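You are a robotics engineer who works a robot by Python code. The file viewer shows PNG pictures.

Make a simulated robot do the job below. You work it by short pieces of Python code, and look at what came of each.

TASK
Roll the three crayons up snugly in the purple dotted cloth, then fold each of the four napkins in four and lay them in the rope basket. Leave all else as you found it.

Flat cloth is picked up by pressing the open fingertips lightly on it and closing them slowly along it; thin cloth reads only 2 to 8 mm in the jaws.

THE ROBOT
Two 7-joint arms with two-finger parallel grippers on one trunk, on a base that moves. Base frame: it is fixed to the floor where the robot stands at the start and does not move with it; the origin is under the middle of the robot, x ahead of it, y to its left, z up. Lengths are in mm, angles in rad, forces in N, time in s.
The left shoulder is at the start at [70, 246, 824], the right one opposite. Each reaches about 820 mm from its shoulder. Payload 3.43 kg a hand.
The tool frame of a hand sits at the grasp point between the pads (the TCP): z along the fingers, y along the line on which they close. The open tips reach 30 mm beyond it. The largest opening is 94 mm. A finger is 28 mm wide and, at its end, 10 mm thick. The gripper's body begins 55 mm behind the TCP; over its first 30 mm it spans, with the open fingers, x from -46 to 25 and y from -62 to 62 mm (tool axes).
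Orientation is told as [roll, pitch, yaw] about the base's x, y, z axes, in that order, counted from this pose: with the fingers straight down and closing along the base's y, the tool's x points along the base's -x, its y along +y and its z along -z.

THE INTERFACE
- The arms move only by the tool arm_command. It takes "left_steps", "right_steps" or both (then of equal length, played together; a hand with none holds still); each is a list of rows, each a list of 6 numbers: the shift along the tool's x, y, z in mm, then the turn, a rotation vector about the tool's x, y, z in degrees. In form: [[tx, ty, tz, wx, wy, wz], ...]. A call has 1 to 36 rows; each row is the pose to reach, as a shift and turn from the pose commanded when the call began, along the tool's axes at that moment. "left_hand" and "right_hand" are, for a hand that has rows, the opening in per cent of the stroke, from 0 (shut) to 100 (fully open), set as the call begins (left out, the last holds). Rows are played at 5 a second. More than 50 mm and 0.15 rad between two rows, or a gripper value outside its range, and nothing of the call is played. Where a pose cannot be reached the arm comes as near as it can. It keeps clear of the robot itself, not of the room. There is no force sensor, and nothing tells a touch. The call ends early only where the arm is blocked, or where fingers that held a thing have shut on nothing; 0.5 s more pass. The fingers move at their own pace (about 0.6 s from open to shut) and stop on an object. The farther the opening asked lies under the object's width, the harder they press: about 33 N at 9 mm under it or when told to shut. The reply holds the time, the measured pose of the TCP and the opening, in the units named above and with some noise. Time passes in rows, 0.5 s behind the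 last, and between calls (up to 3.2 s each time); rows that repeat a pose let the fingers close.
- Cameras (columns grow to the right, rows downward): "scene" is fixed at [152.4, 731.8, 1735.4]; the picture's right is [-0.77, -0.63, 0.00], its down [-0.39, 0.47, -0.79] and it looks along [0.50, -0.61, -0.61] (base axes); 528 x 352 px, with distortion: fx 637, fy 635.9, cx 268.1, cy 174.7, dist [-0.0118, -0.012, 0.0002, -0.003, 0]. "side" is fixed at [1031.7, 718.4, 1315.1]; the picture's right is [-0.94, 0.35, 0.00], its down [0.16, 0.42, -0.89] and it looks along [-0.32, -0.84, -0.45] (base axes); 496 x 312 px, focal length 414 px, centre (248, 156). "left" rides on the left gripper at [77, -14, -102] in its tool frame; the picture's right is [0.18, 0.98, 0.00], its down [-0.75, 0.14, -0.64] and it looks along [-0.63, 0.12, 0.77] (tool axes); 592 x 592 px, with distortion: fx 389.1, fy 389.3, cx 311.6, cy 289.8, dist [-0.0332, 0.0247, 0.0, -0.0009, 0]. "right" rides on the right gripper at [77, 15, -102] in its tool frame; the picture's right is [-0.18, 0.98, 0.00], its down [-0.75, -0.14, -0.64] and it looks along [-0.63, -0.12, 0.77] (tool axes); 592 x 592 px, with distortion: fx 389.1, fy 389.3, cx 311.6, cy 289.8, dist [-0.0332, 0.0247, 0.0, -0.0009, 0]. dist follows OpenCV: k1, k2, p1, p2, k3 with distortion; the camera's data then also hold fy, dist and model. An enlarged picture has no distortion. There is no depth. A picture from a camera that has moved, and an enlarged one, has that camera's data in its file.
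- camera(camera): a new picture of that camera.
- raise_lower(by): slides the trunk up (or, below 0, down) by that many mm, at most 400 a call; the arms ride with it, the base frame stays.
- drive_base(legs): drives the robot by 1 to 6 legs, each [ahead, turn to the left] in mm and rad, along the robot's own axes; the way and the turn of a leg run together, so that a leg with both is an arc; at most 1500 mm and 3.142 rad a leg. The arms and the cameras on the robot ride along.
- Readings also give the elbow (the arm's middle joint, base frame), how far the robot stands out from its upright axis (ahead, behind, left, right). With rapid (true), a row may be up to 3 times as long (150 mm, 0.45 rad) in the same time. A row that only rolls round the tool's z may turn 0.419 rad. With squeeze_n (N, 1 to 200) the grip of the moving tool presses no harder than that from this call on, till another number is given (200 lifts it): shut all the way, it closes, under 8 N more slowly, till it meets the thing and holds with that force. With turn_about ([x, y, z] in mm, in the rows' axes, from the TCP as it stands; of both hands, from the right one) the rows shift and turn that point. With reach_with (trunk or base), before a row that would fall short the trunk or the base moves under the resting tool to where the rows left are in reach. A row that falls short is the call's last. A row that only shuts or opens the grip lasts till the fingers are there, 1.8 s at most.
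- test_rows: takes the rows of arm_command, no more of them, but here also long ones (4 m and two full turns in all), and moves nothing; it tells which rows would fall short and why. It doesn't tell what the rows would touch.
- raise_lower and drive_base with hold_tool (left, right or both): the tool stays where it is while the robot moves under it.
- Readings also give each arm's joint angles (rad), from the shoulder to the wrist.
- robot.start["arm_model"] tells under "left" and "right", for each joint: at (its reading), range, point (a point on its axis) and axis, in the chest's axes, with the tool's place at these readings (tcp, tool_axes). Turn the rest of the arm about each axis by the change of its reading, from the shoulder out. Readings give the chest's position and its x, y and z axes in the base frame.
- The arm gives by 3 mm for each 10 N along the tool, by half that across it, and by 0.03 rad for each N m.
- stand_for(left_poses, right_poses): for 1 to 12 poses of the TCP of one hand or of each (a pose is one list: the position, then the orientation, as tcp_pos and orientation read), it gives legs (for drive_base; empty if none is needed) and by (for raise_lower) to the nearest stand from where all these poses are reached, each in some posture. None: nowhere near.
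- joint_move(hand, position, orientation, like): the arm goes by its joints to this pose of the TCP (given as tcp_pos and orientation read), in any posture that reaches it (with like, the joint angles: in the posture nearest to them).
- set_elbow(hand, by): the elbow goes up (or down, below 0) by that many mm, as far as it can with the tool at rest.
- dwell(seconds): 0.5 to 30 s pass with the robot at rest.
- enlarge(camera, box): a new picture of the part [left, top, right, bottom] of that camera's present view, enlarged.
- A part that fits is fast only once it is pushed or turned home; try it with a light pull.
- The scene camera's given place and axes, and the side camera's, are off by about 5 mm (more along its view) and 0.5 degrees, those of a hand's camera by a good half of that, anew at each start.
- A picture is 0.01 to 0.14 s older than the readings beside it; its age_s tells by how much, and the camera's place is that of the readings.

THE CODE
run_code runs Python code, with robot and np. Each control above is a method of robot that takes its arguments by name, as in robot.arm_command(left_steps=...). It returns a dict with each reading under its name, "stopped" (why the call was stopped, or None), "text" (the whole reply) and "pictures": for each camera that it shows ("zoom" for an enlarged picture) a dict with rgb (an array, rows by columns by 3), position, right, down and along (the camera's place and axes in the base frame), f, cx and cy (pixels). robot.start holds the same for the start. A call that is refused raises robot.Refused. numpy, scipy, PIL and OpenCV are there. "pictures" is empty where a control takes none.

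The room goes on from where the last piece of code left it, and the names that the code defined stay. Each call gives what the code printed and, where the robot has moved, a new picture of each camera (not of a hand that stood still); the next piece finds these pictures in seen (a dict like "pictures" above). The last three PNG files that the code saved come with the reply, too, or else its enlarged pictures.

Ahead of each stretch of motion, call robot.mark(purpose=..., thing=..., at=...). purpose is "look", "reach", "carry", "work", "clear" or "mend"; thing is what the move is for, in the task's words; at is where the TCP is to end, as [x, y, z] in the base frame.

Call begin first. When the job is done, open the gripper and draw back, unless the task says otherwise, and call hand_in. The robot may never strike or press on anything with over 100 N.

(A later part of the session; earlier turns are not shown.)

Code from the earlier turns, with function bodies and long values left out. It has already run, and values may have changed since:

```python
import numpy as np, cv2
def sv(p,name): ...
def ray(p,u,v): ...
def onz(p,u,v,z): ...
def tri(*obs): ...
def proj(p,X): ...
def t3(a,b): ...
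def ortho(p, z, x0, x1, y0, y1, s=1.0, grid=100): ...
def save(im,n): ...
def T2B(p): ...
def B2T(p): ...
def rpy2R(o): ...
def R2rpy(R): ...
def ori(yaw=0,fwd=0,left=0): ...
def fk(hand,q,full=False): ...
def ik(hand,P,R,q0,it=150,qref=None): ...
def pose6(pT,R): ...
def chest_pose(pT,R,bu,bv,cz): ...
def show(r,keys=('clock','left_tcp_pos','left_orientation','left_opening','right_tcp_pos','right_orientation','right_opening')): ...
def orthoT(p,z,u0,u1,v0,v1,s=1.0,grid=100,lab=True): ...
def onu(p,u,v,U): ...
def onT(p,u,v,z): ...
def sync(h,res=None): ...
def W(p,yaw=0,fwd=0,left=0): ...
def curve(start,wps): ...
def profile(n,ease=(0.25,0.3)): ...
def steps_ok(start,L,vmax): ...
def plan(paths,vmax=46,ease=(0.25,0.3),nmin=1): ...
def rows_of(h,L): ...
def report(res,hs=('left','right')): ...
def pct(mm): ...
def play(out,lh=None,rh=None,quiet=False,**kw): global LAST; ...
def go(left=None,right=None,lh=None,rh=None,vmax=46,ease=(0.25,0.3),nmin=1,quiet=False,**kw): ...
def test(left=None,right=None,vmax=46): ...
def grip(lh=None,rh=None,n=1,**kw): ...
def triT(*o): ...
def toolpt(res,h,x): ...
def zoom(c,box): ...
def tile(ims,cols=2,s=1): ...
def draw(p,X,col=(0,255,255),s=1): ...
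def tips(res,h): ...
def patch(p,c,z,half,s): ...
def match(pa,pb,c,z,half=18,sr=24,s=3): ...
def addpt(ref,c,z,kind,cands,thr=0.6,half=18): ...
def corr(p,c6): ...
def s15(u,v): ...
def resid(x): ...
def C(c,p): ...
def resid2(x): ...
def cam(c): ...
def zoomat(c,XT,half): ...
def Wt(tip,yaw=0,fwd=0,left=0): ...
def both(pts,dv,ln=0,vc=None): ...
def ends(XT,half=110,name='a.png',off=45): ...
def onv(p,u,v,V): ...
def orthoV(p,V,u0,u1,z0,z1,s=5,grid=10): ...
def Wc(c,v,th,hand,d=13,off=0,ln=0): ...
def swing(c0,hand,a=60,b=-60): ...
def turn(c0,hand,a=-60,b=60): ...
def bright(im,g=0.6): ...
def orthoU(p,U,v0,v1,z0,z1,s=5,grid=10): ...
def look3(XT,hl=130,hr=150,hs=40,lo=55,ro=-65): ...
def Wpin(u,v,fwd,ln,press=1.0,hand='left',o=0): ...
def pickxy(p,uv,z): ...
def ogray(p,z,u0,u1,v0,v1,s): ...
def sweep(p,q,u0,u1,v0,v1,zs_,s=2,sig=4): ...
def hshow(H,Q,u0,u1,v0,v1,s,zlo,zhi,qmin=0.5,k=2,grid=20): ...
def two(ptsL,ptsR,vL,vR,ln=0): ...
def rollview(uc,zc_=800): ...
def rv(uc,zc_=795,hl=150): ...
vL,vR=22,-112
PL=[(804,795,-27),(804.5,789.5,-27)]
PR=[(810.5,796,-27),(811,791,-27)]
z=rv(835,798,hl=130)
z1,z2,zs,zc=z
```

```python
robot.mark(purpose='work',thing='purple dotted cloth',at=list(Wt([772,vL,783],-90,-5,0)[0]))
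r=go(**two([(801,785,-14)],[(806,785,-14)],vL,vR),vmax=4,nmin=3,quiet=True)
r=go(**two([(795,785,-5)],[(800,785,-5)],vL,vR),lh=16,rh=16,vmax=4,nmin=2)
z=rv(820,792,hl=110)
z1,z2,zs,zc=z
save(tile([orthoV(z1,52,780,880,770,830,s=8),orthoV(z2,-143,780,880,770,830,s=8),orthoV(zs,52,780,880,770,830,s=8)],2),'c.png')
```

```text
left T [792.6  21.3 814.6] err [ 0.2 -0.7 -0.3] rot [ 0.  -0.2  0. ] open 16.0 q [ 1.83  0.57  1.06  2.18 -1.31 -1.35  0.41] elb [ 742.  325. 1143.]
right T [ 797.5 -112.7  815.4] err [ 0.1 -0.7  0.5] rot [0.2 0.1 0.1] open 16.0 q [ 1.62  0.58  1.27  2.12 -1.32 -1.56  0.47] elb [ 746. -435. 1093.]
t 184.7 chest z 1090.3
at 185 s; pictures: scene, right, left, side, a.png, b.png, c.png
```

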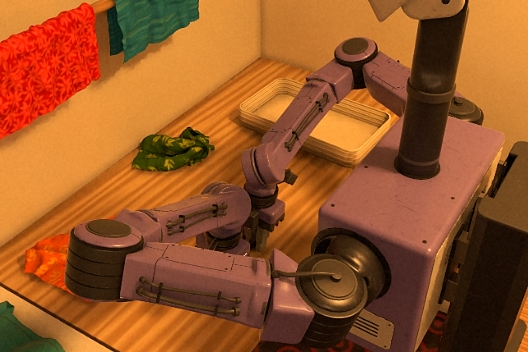

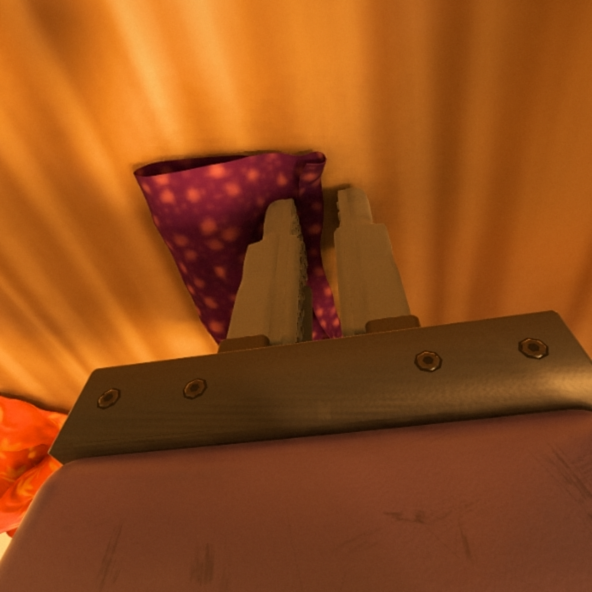

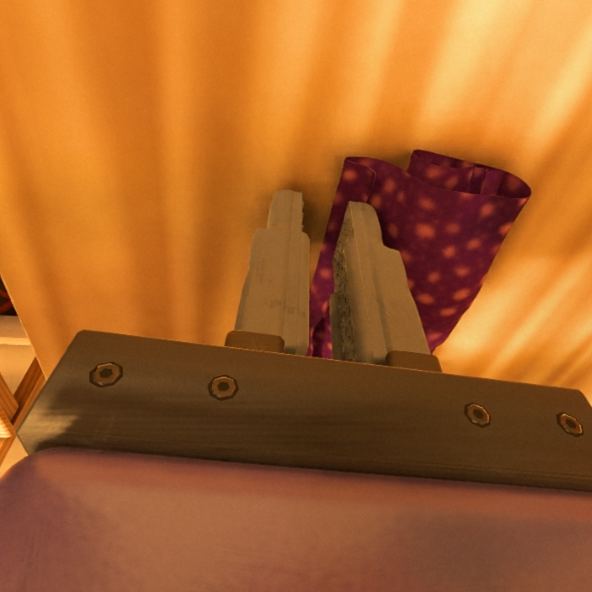

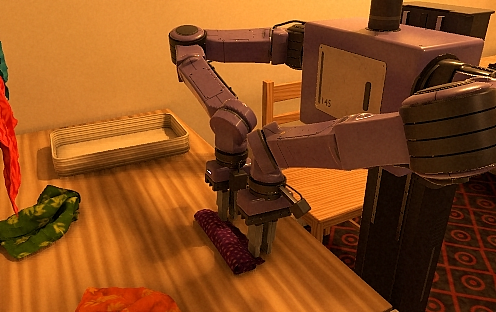

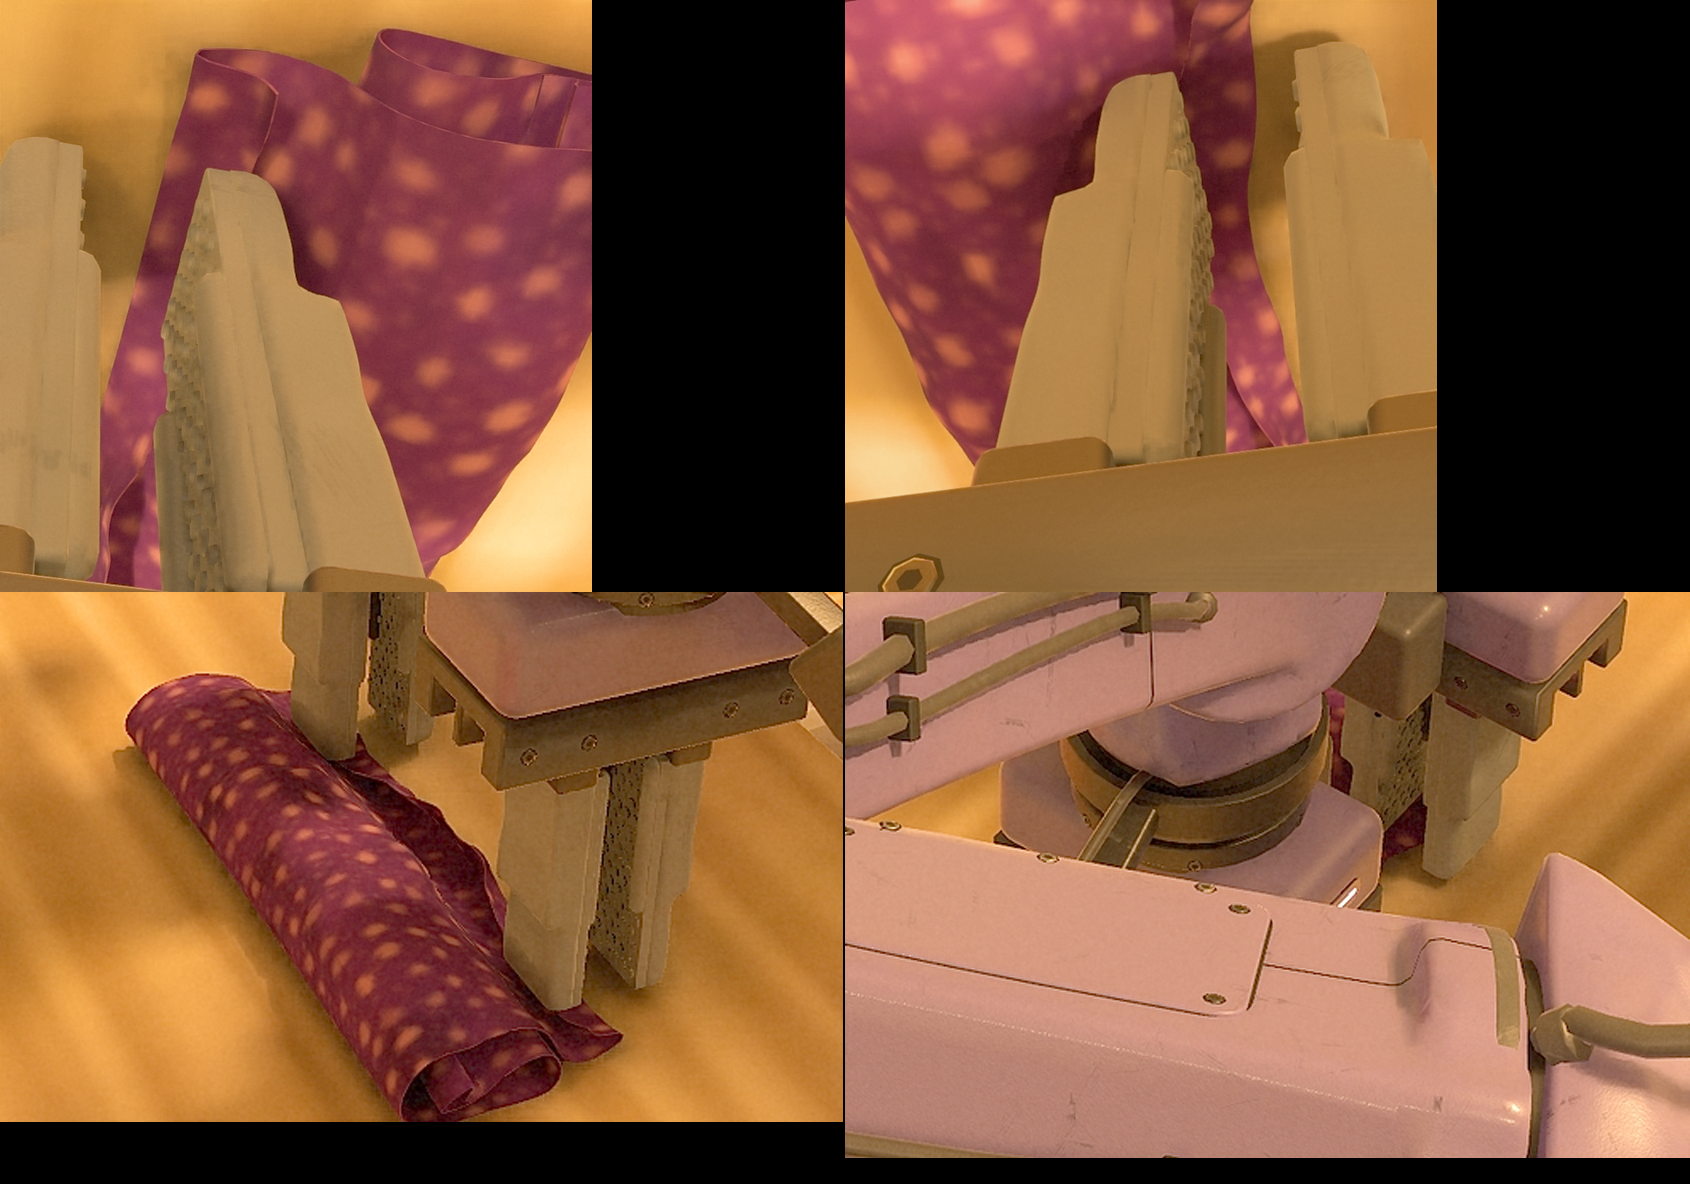

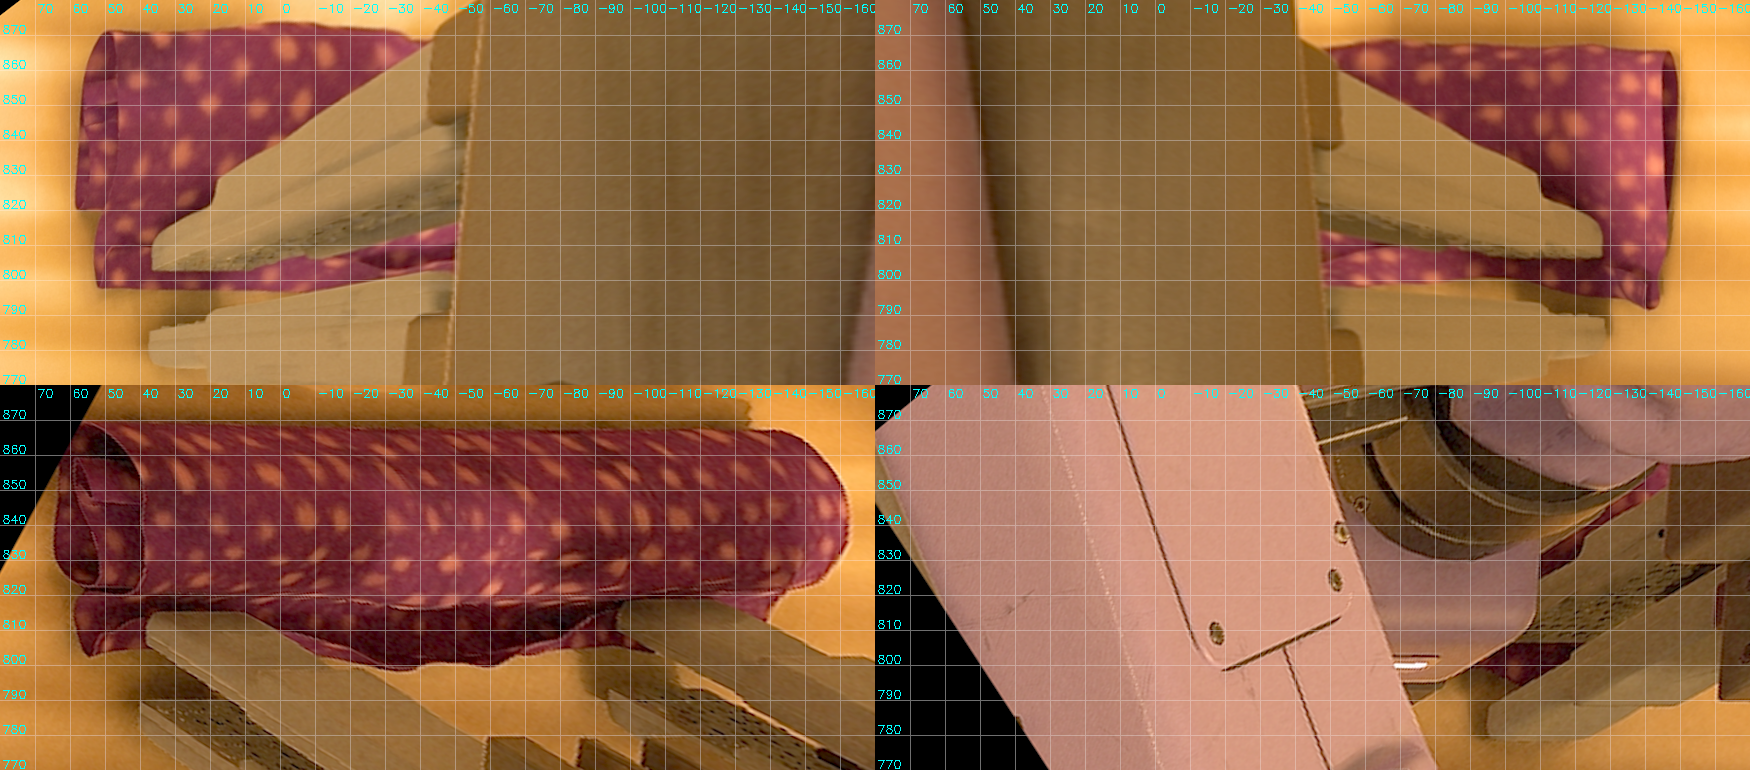

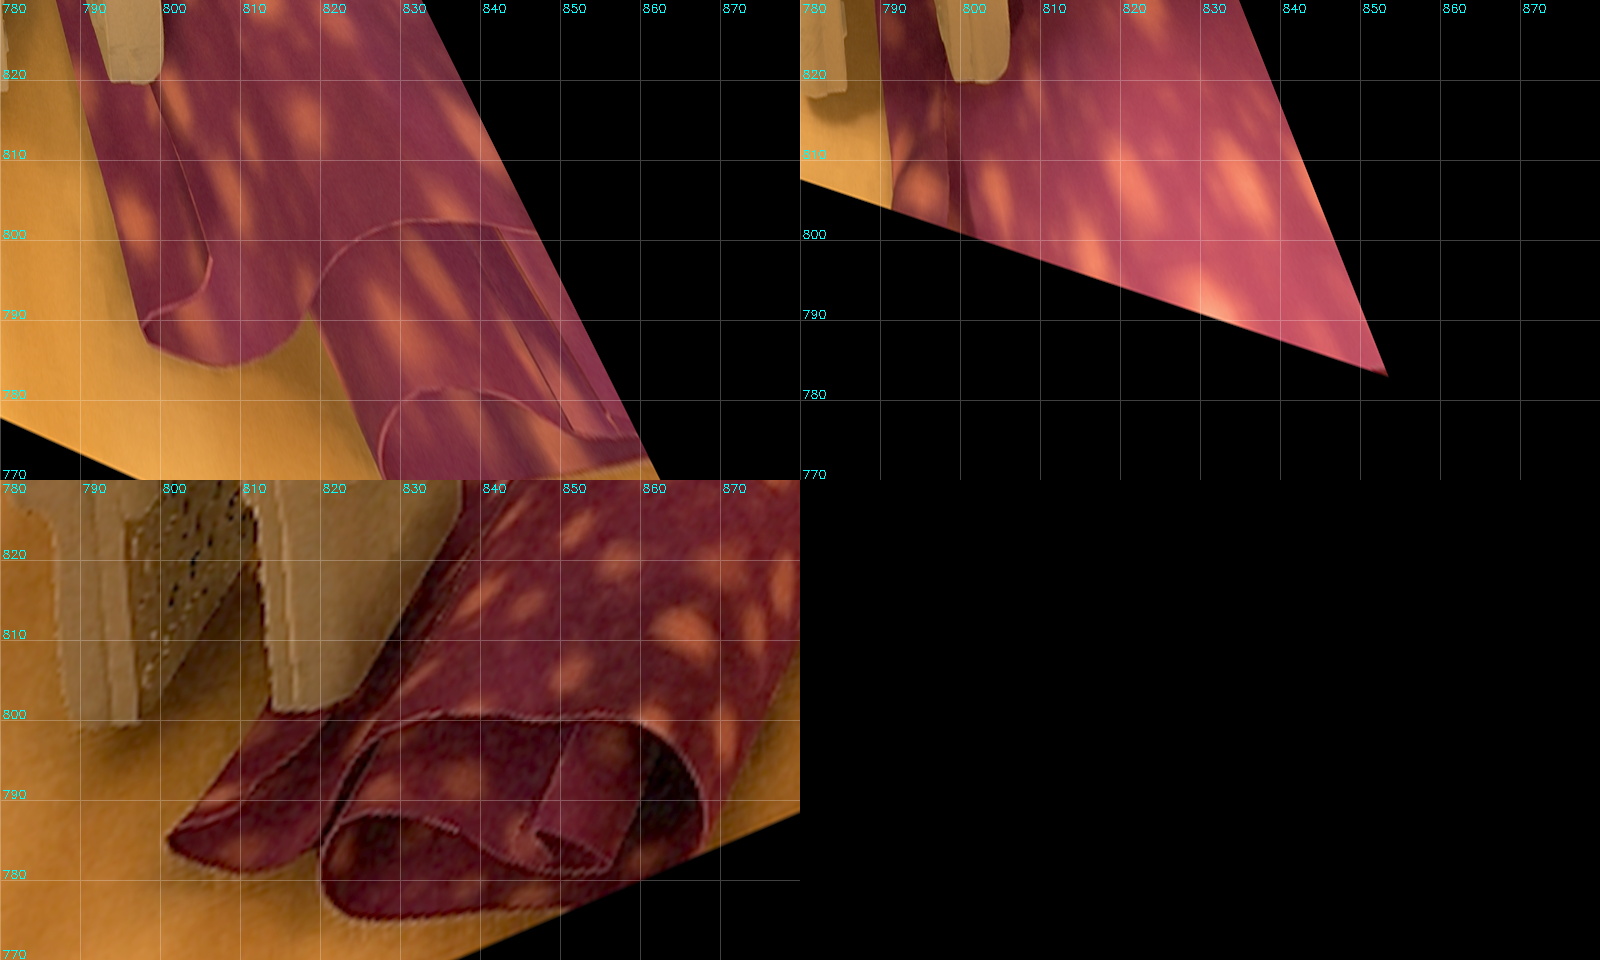

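```python
r=go(**two([(794,781.3,0)],[(798,781.3,0)],vL,vR),vmax=3,nmin=2)
r=go(**two([(768,781.2,0)],[(772,781.2,0)],vL,vR),vmax=5)
z=rv(815,790,hl=150)
z1,z2,zs,zc=z
save(tile([orthoV(z1,54,770,870,770,820,s=8),orthoV(z2,-143,770,870,770,820,s=8),orthoV(zs,54,770,870,770,820,s=8)],2),'c.png')
```

```text
left T [794.6  21.7 811.4] err [ 0.6 -0.3  0.1] rot [-0.  -0.2 -0.1] open 16.0 q [ 1.82  0.57  1.07  2.12 -1.2  -1.36  0.32] elb [ 743.  325. 1138.]
right T [ 797.7 -112.1  811.2] err [-0.3 -0.1 -0.1] rot [ 0.2 -0.2 -0. ] open 16.0 q [ 1.6   0.57  1.28  2.07 -1.22 -1.57  0.4 ] elb [ 747. -433. 1088.]
t 186.0 chest z 1088.8
left T [768.2  21.7 811.3] err [ 0.2 -0.3  0.1] rot [-0.  -0.3 -0.1] open 16.0 q [ 1.82  0.58  1.06  2.2  -1.24 -1.36  0.4 ] elb [ 742.  327. 1139.]
right T [ 771.9 -112.2  811.4] err [-0.1 -0.2  0.2] rot [-0.1  0.2 -0. ] open 16.0 q [ 1.6   0.57  1.27  2.14 -1.24 -1.57  0.48] elb [ 746. -435. 1089.]
t 187.9 chest z 1089.7
at 188 s; pictures: scene, right, left, side, a.png, b.png, c.png
```

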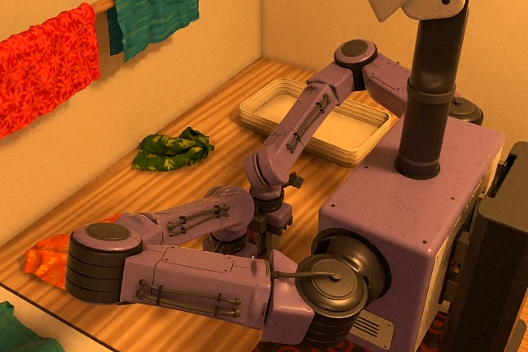

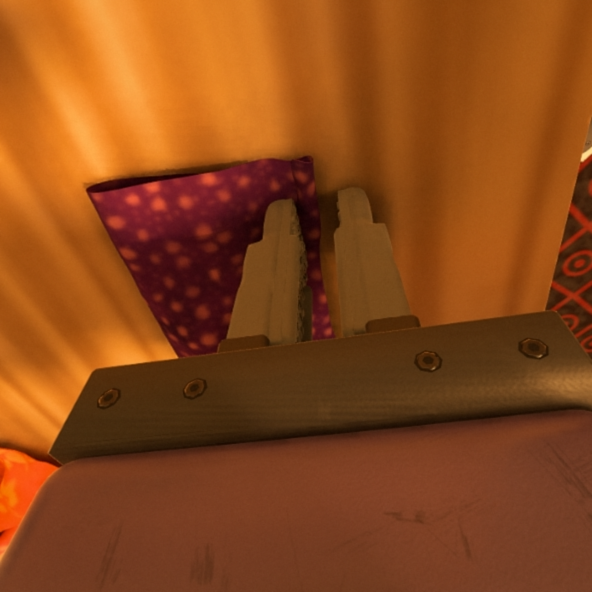

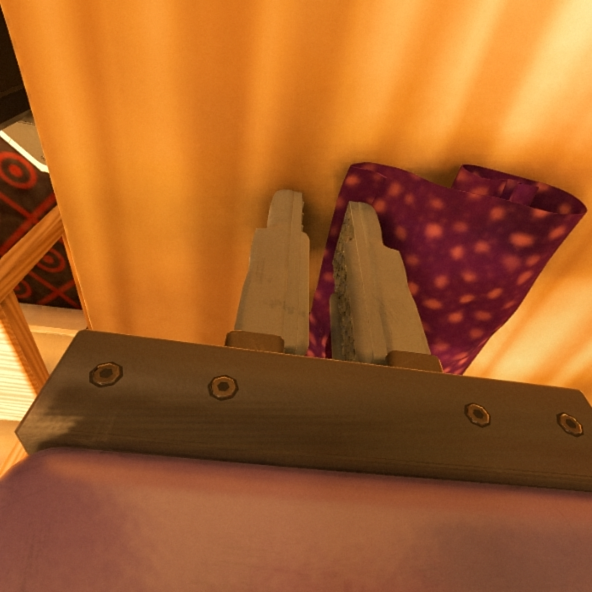

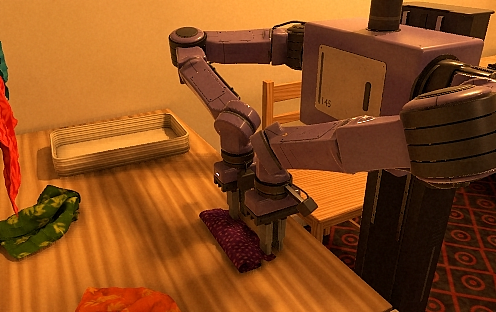

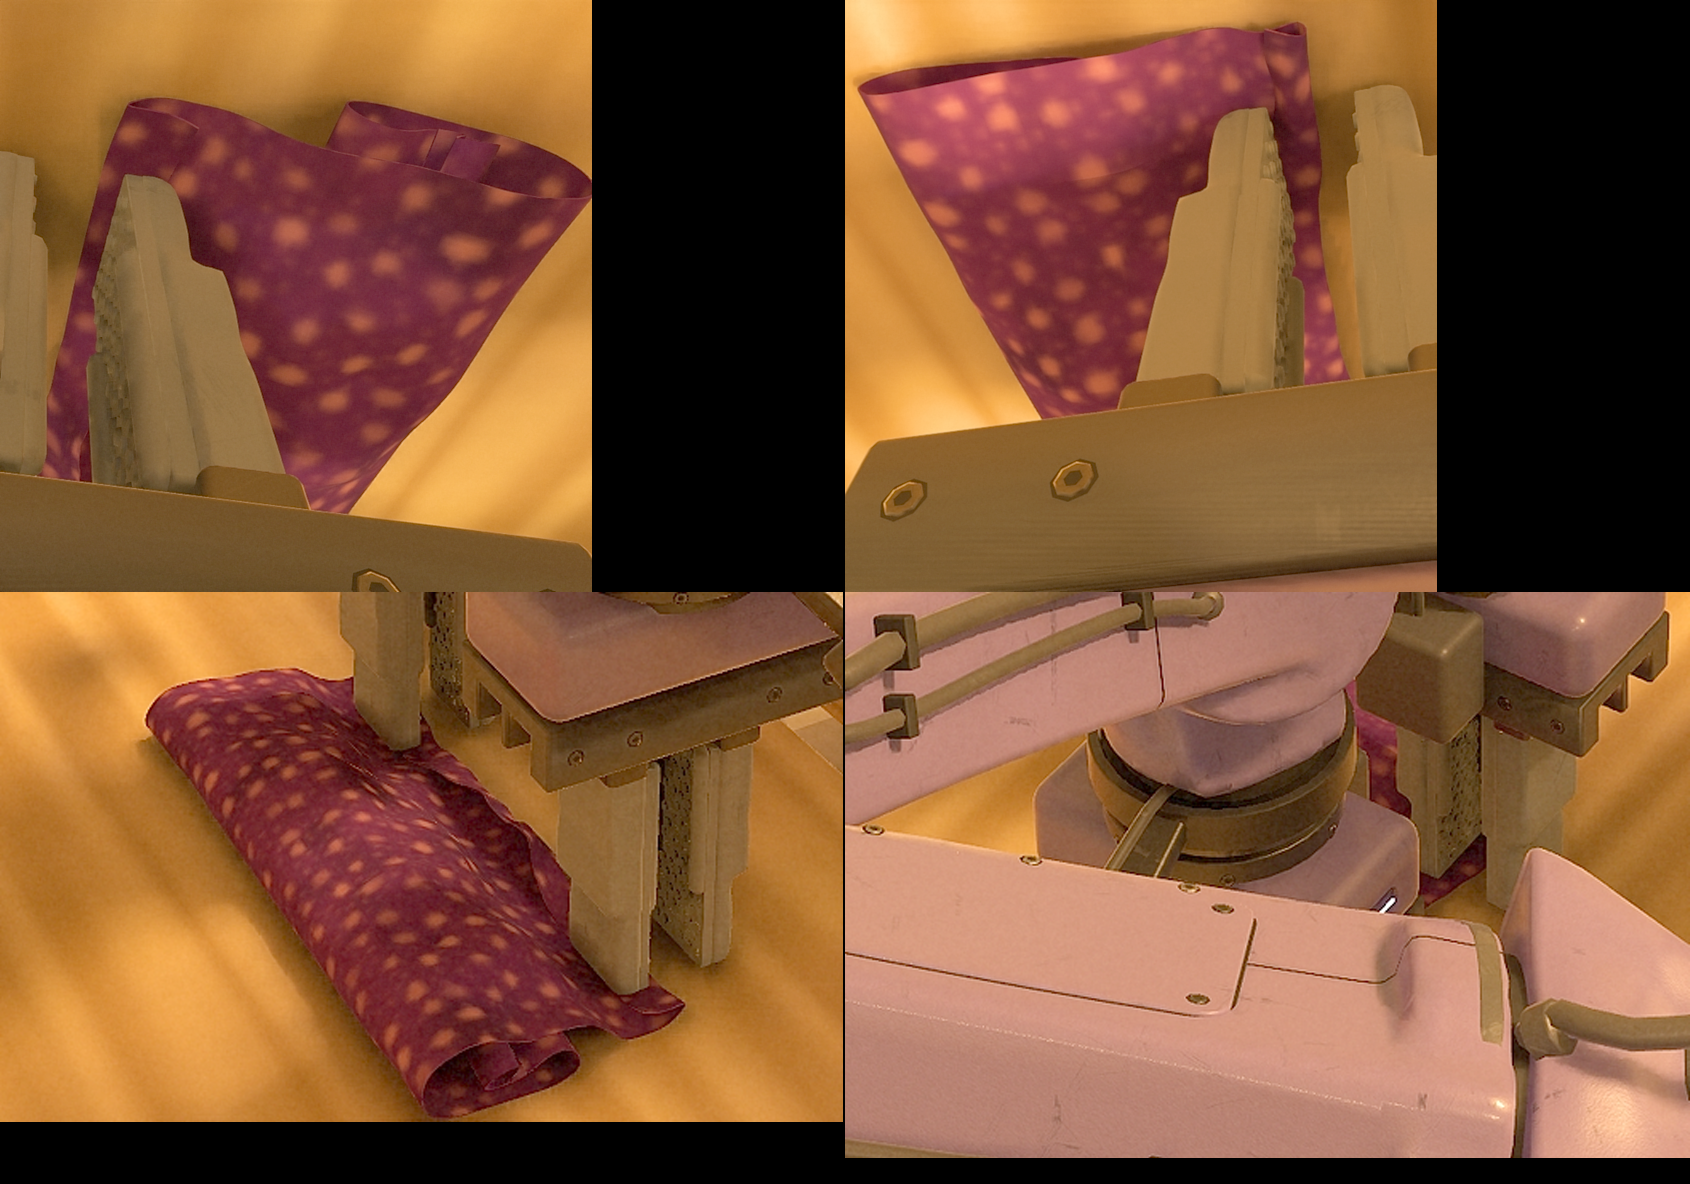

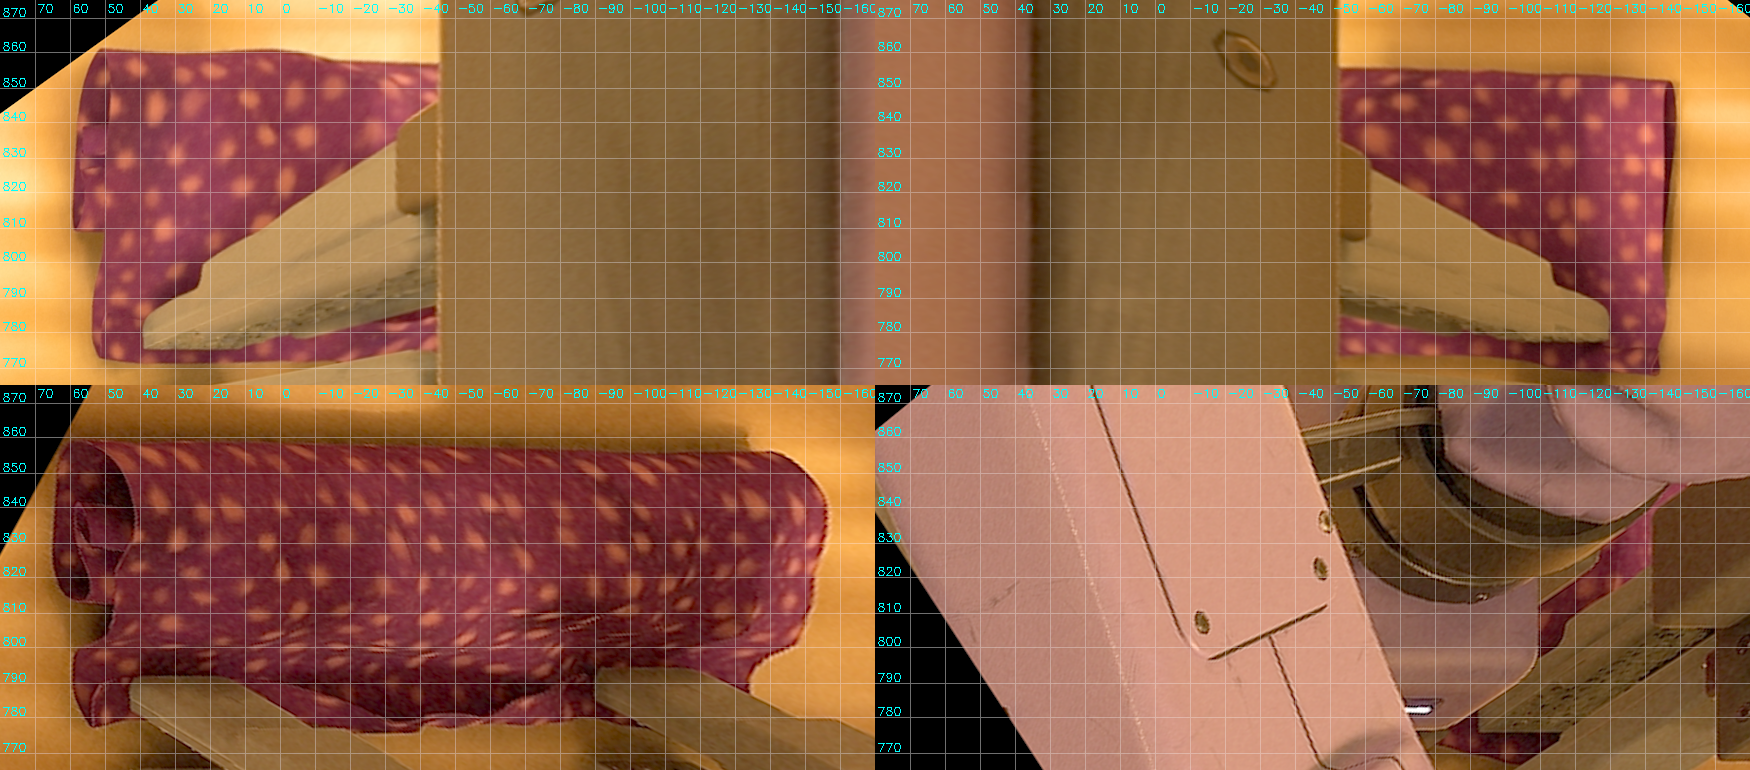

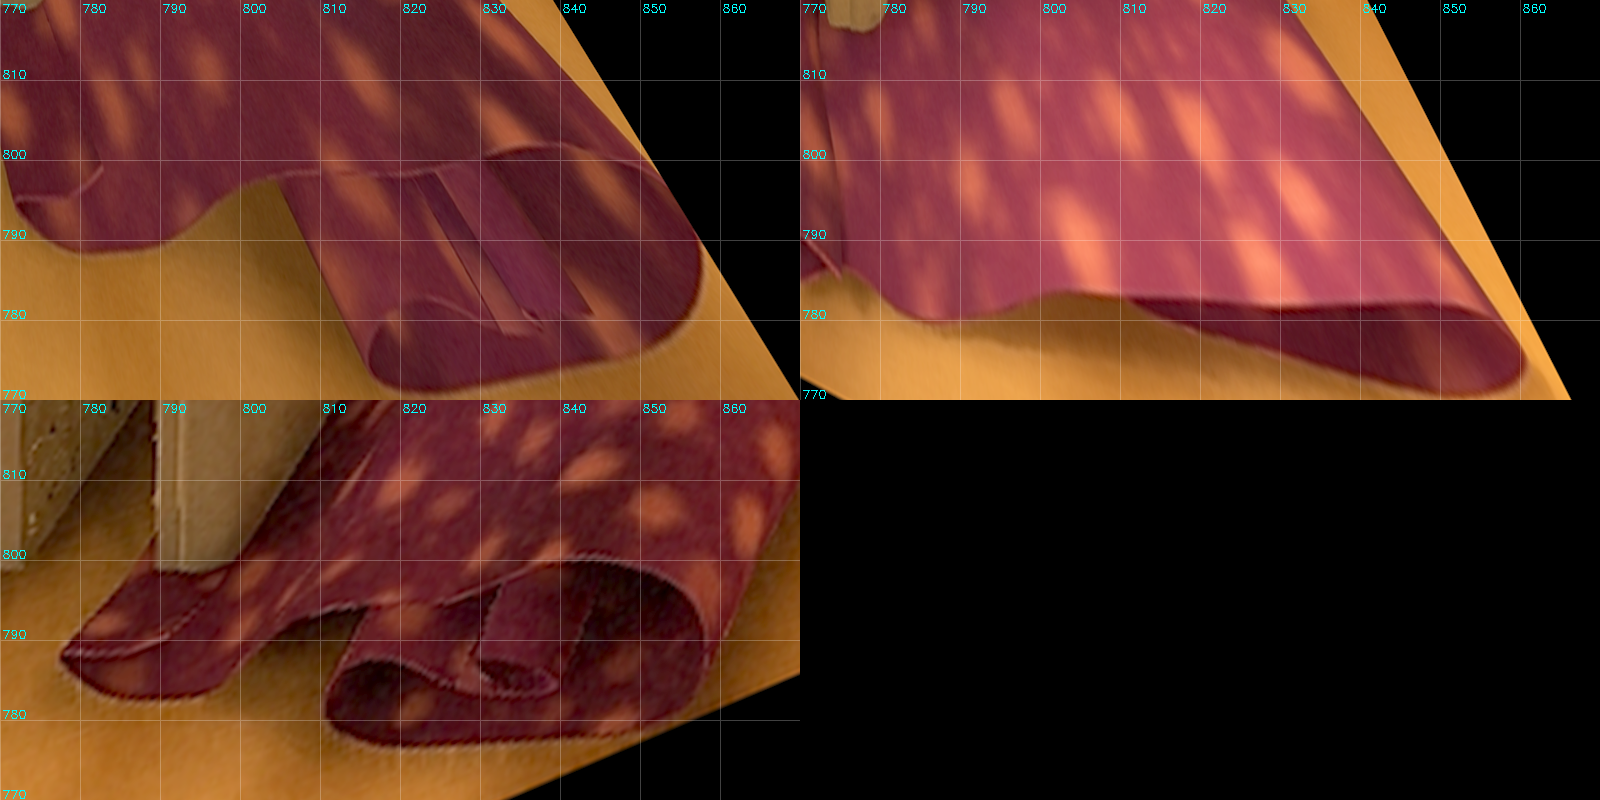

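```python
L=[Wt([769,21,789],-90,0),Wt([780,13,792],-90,0),Wt([783,11,787],-90,0)]
R=[Wt([773,-110,789],90,0),Wt([780,-100,792],90,0),Wt([782,-97,787],90,0)]
test(L,R)
r=go(left=L,right=R,vmax=8)
z1=zoomat('left',[785,20,785],100); z2=zoomat('right',[785,-105,785],100); zs=zoomat('side',[790,-20,788],30)
pl=cam('left'); pr=cam('right'); B=(750,870,-170,80)
save(tile([bright(z1['rgb']),bright(z2['rgb']),cv2.resize(bright(zs['rgb']),None,fx=1.7,fy=1.7,interpolation=cv2.INTER_CUBIC)],2),'a.png')
save(tile([bright(orthoT(p,784,*B,s=3.5,grid=10)) for p in (pl,pr,zs)],2),'b.png')
```

```text
1 rows: every row is in reach
left T [783.   11.2 817.3] err [-0.   0.2  0.3] rot [-0.  -0.2 -0.1] open 16.0 q [ 1.83  0.54  1.08  2.14 -1.19 -1.36  0.37] elb [ 746.  317. 1143.]
right T [782.3 -97.3 817.6] err [ 0.3 -0.3  0.6] rot [-0.1  0.2  0. ] open 16.0 q [ 1.62  0.52  1.28  2.09 -1.2  -1.58  0.47] elb [ 753. -420. 1094.]
t 189.4 chest z 1089.6
at 189 s; pictures: scene, right, left, side, a.png, b.png
```

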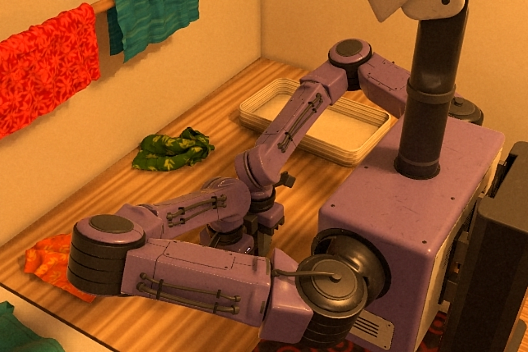

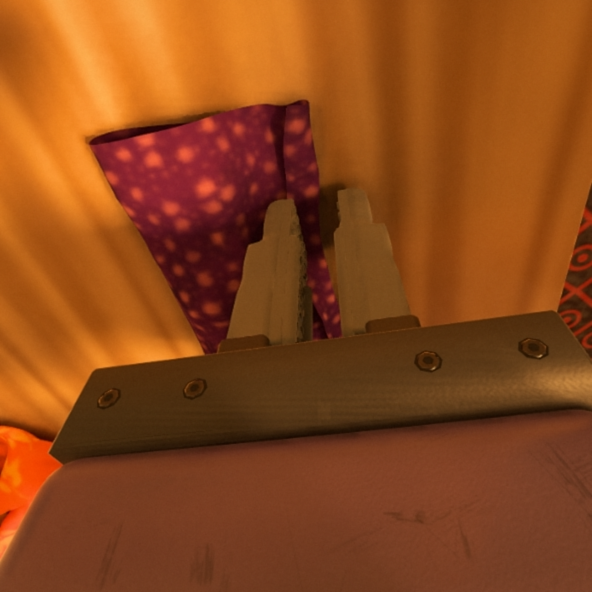

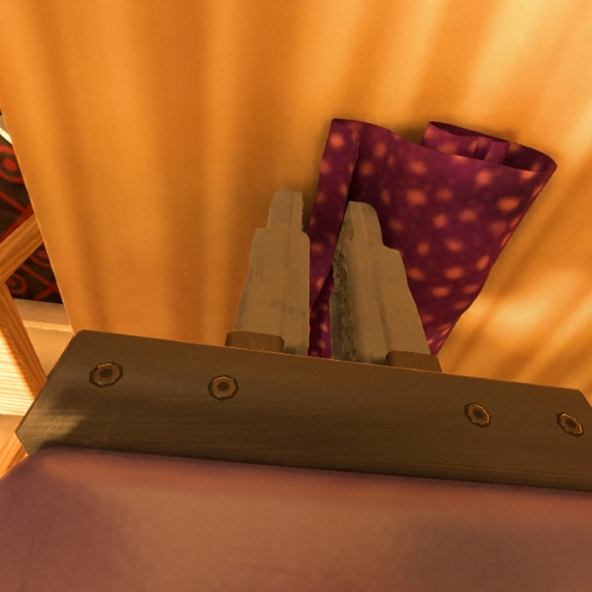

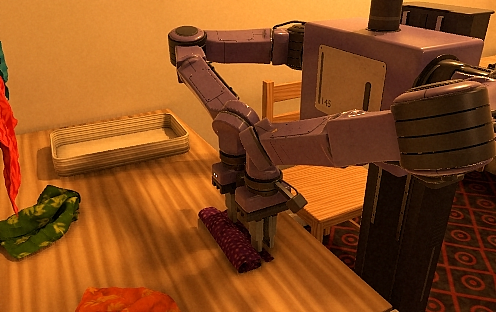

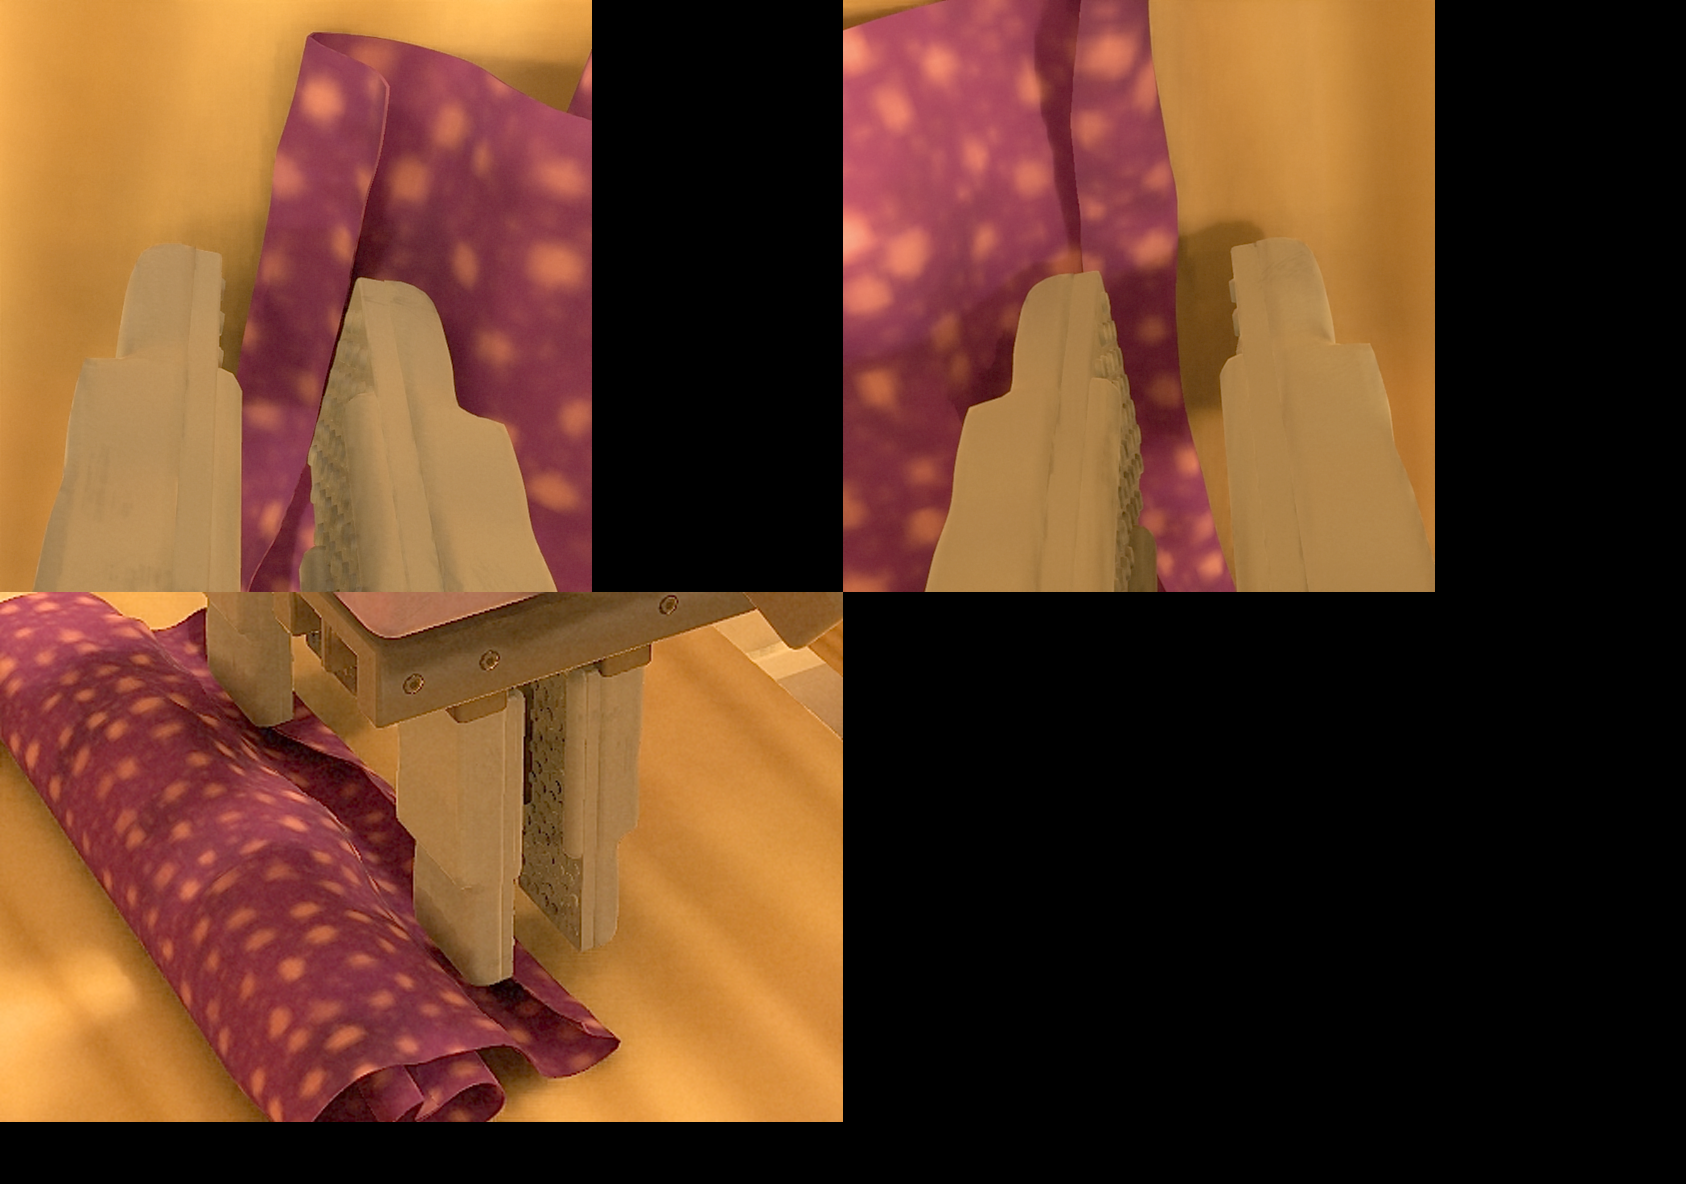

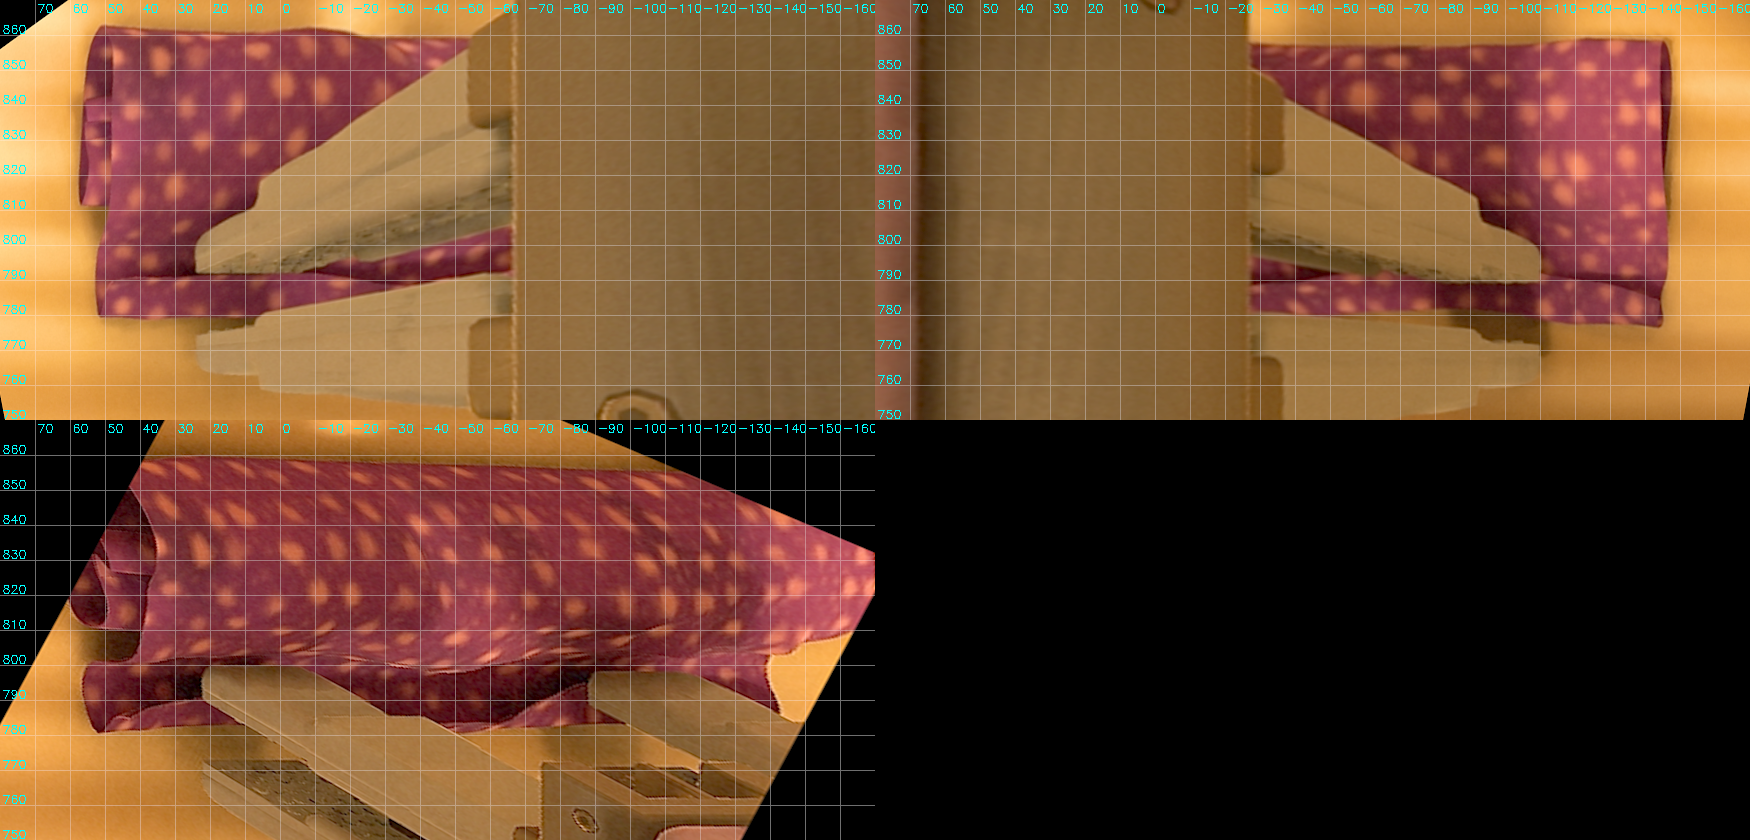

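```python
L=[Wt([787,11,786],-90,0),Wt([787,11,781.8],-90,0)]
R=[Wt([788,-97,786],90,0),Wt([788,-97,781.6],90,0)]
r=go(left=L,right=R,vmax=4,quiet=True)
r=go(left=[Wt([768,11,781.8],-90,0)],right=[Wt([768,-97,781.6],90,0)],vmax=5)
def tailview(uc=785):
    z1=zoomat('left',[uc,15,785],130); z2=zoomat('right',[uc,-100,785],130); zs=zoomat('side',[uc+15,-25,788],34)
    pl=cam('left'); pr=cam('right'); B=(uc-45,uc+85,-170,80)
    save(tile([bright(z1['rgb']),bright(z2['rgb']),cv2.resize(bright(zs['rgb']),None,fx=1.7,fy=1.7,interpolation=cv2.INTER_CUBIC)],2),'a.png')
    save(tile([bright(orthoT(p,784,*B,s=3.5,grid=10)) for p in (pl,pr,zs)],2),'b.png')
tailview(780)
```

```text
left T [768.4  10.9 811.5] err [ 0.4 -0.1 -0.3] rot [-0.  -0.2 -0.1] open 16.0 q [ 1.82  0.54  1.07  2.18 -1.23 -1.35  0.41] elb [ 747.  316. 1140.]
right T [768.1 -97.2 811.5] err [ 0.1 -0.2 -0.1] rot [-0.1  0.2 -0. ] open 16.0 q [ 1.61  0.52  1.27  2.12 -1.23 -1.57  0.51] elb [ 753. -421. 1091.]
t 192.2 chest z 1089.5
at 192 s; pictures: scene, right, left, side, a.png, b.png
```

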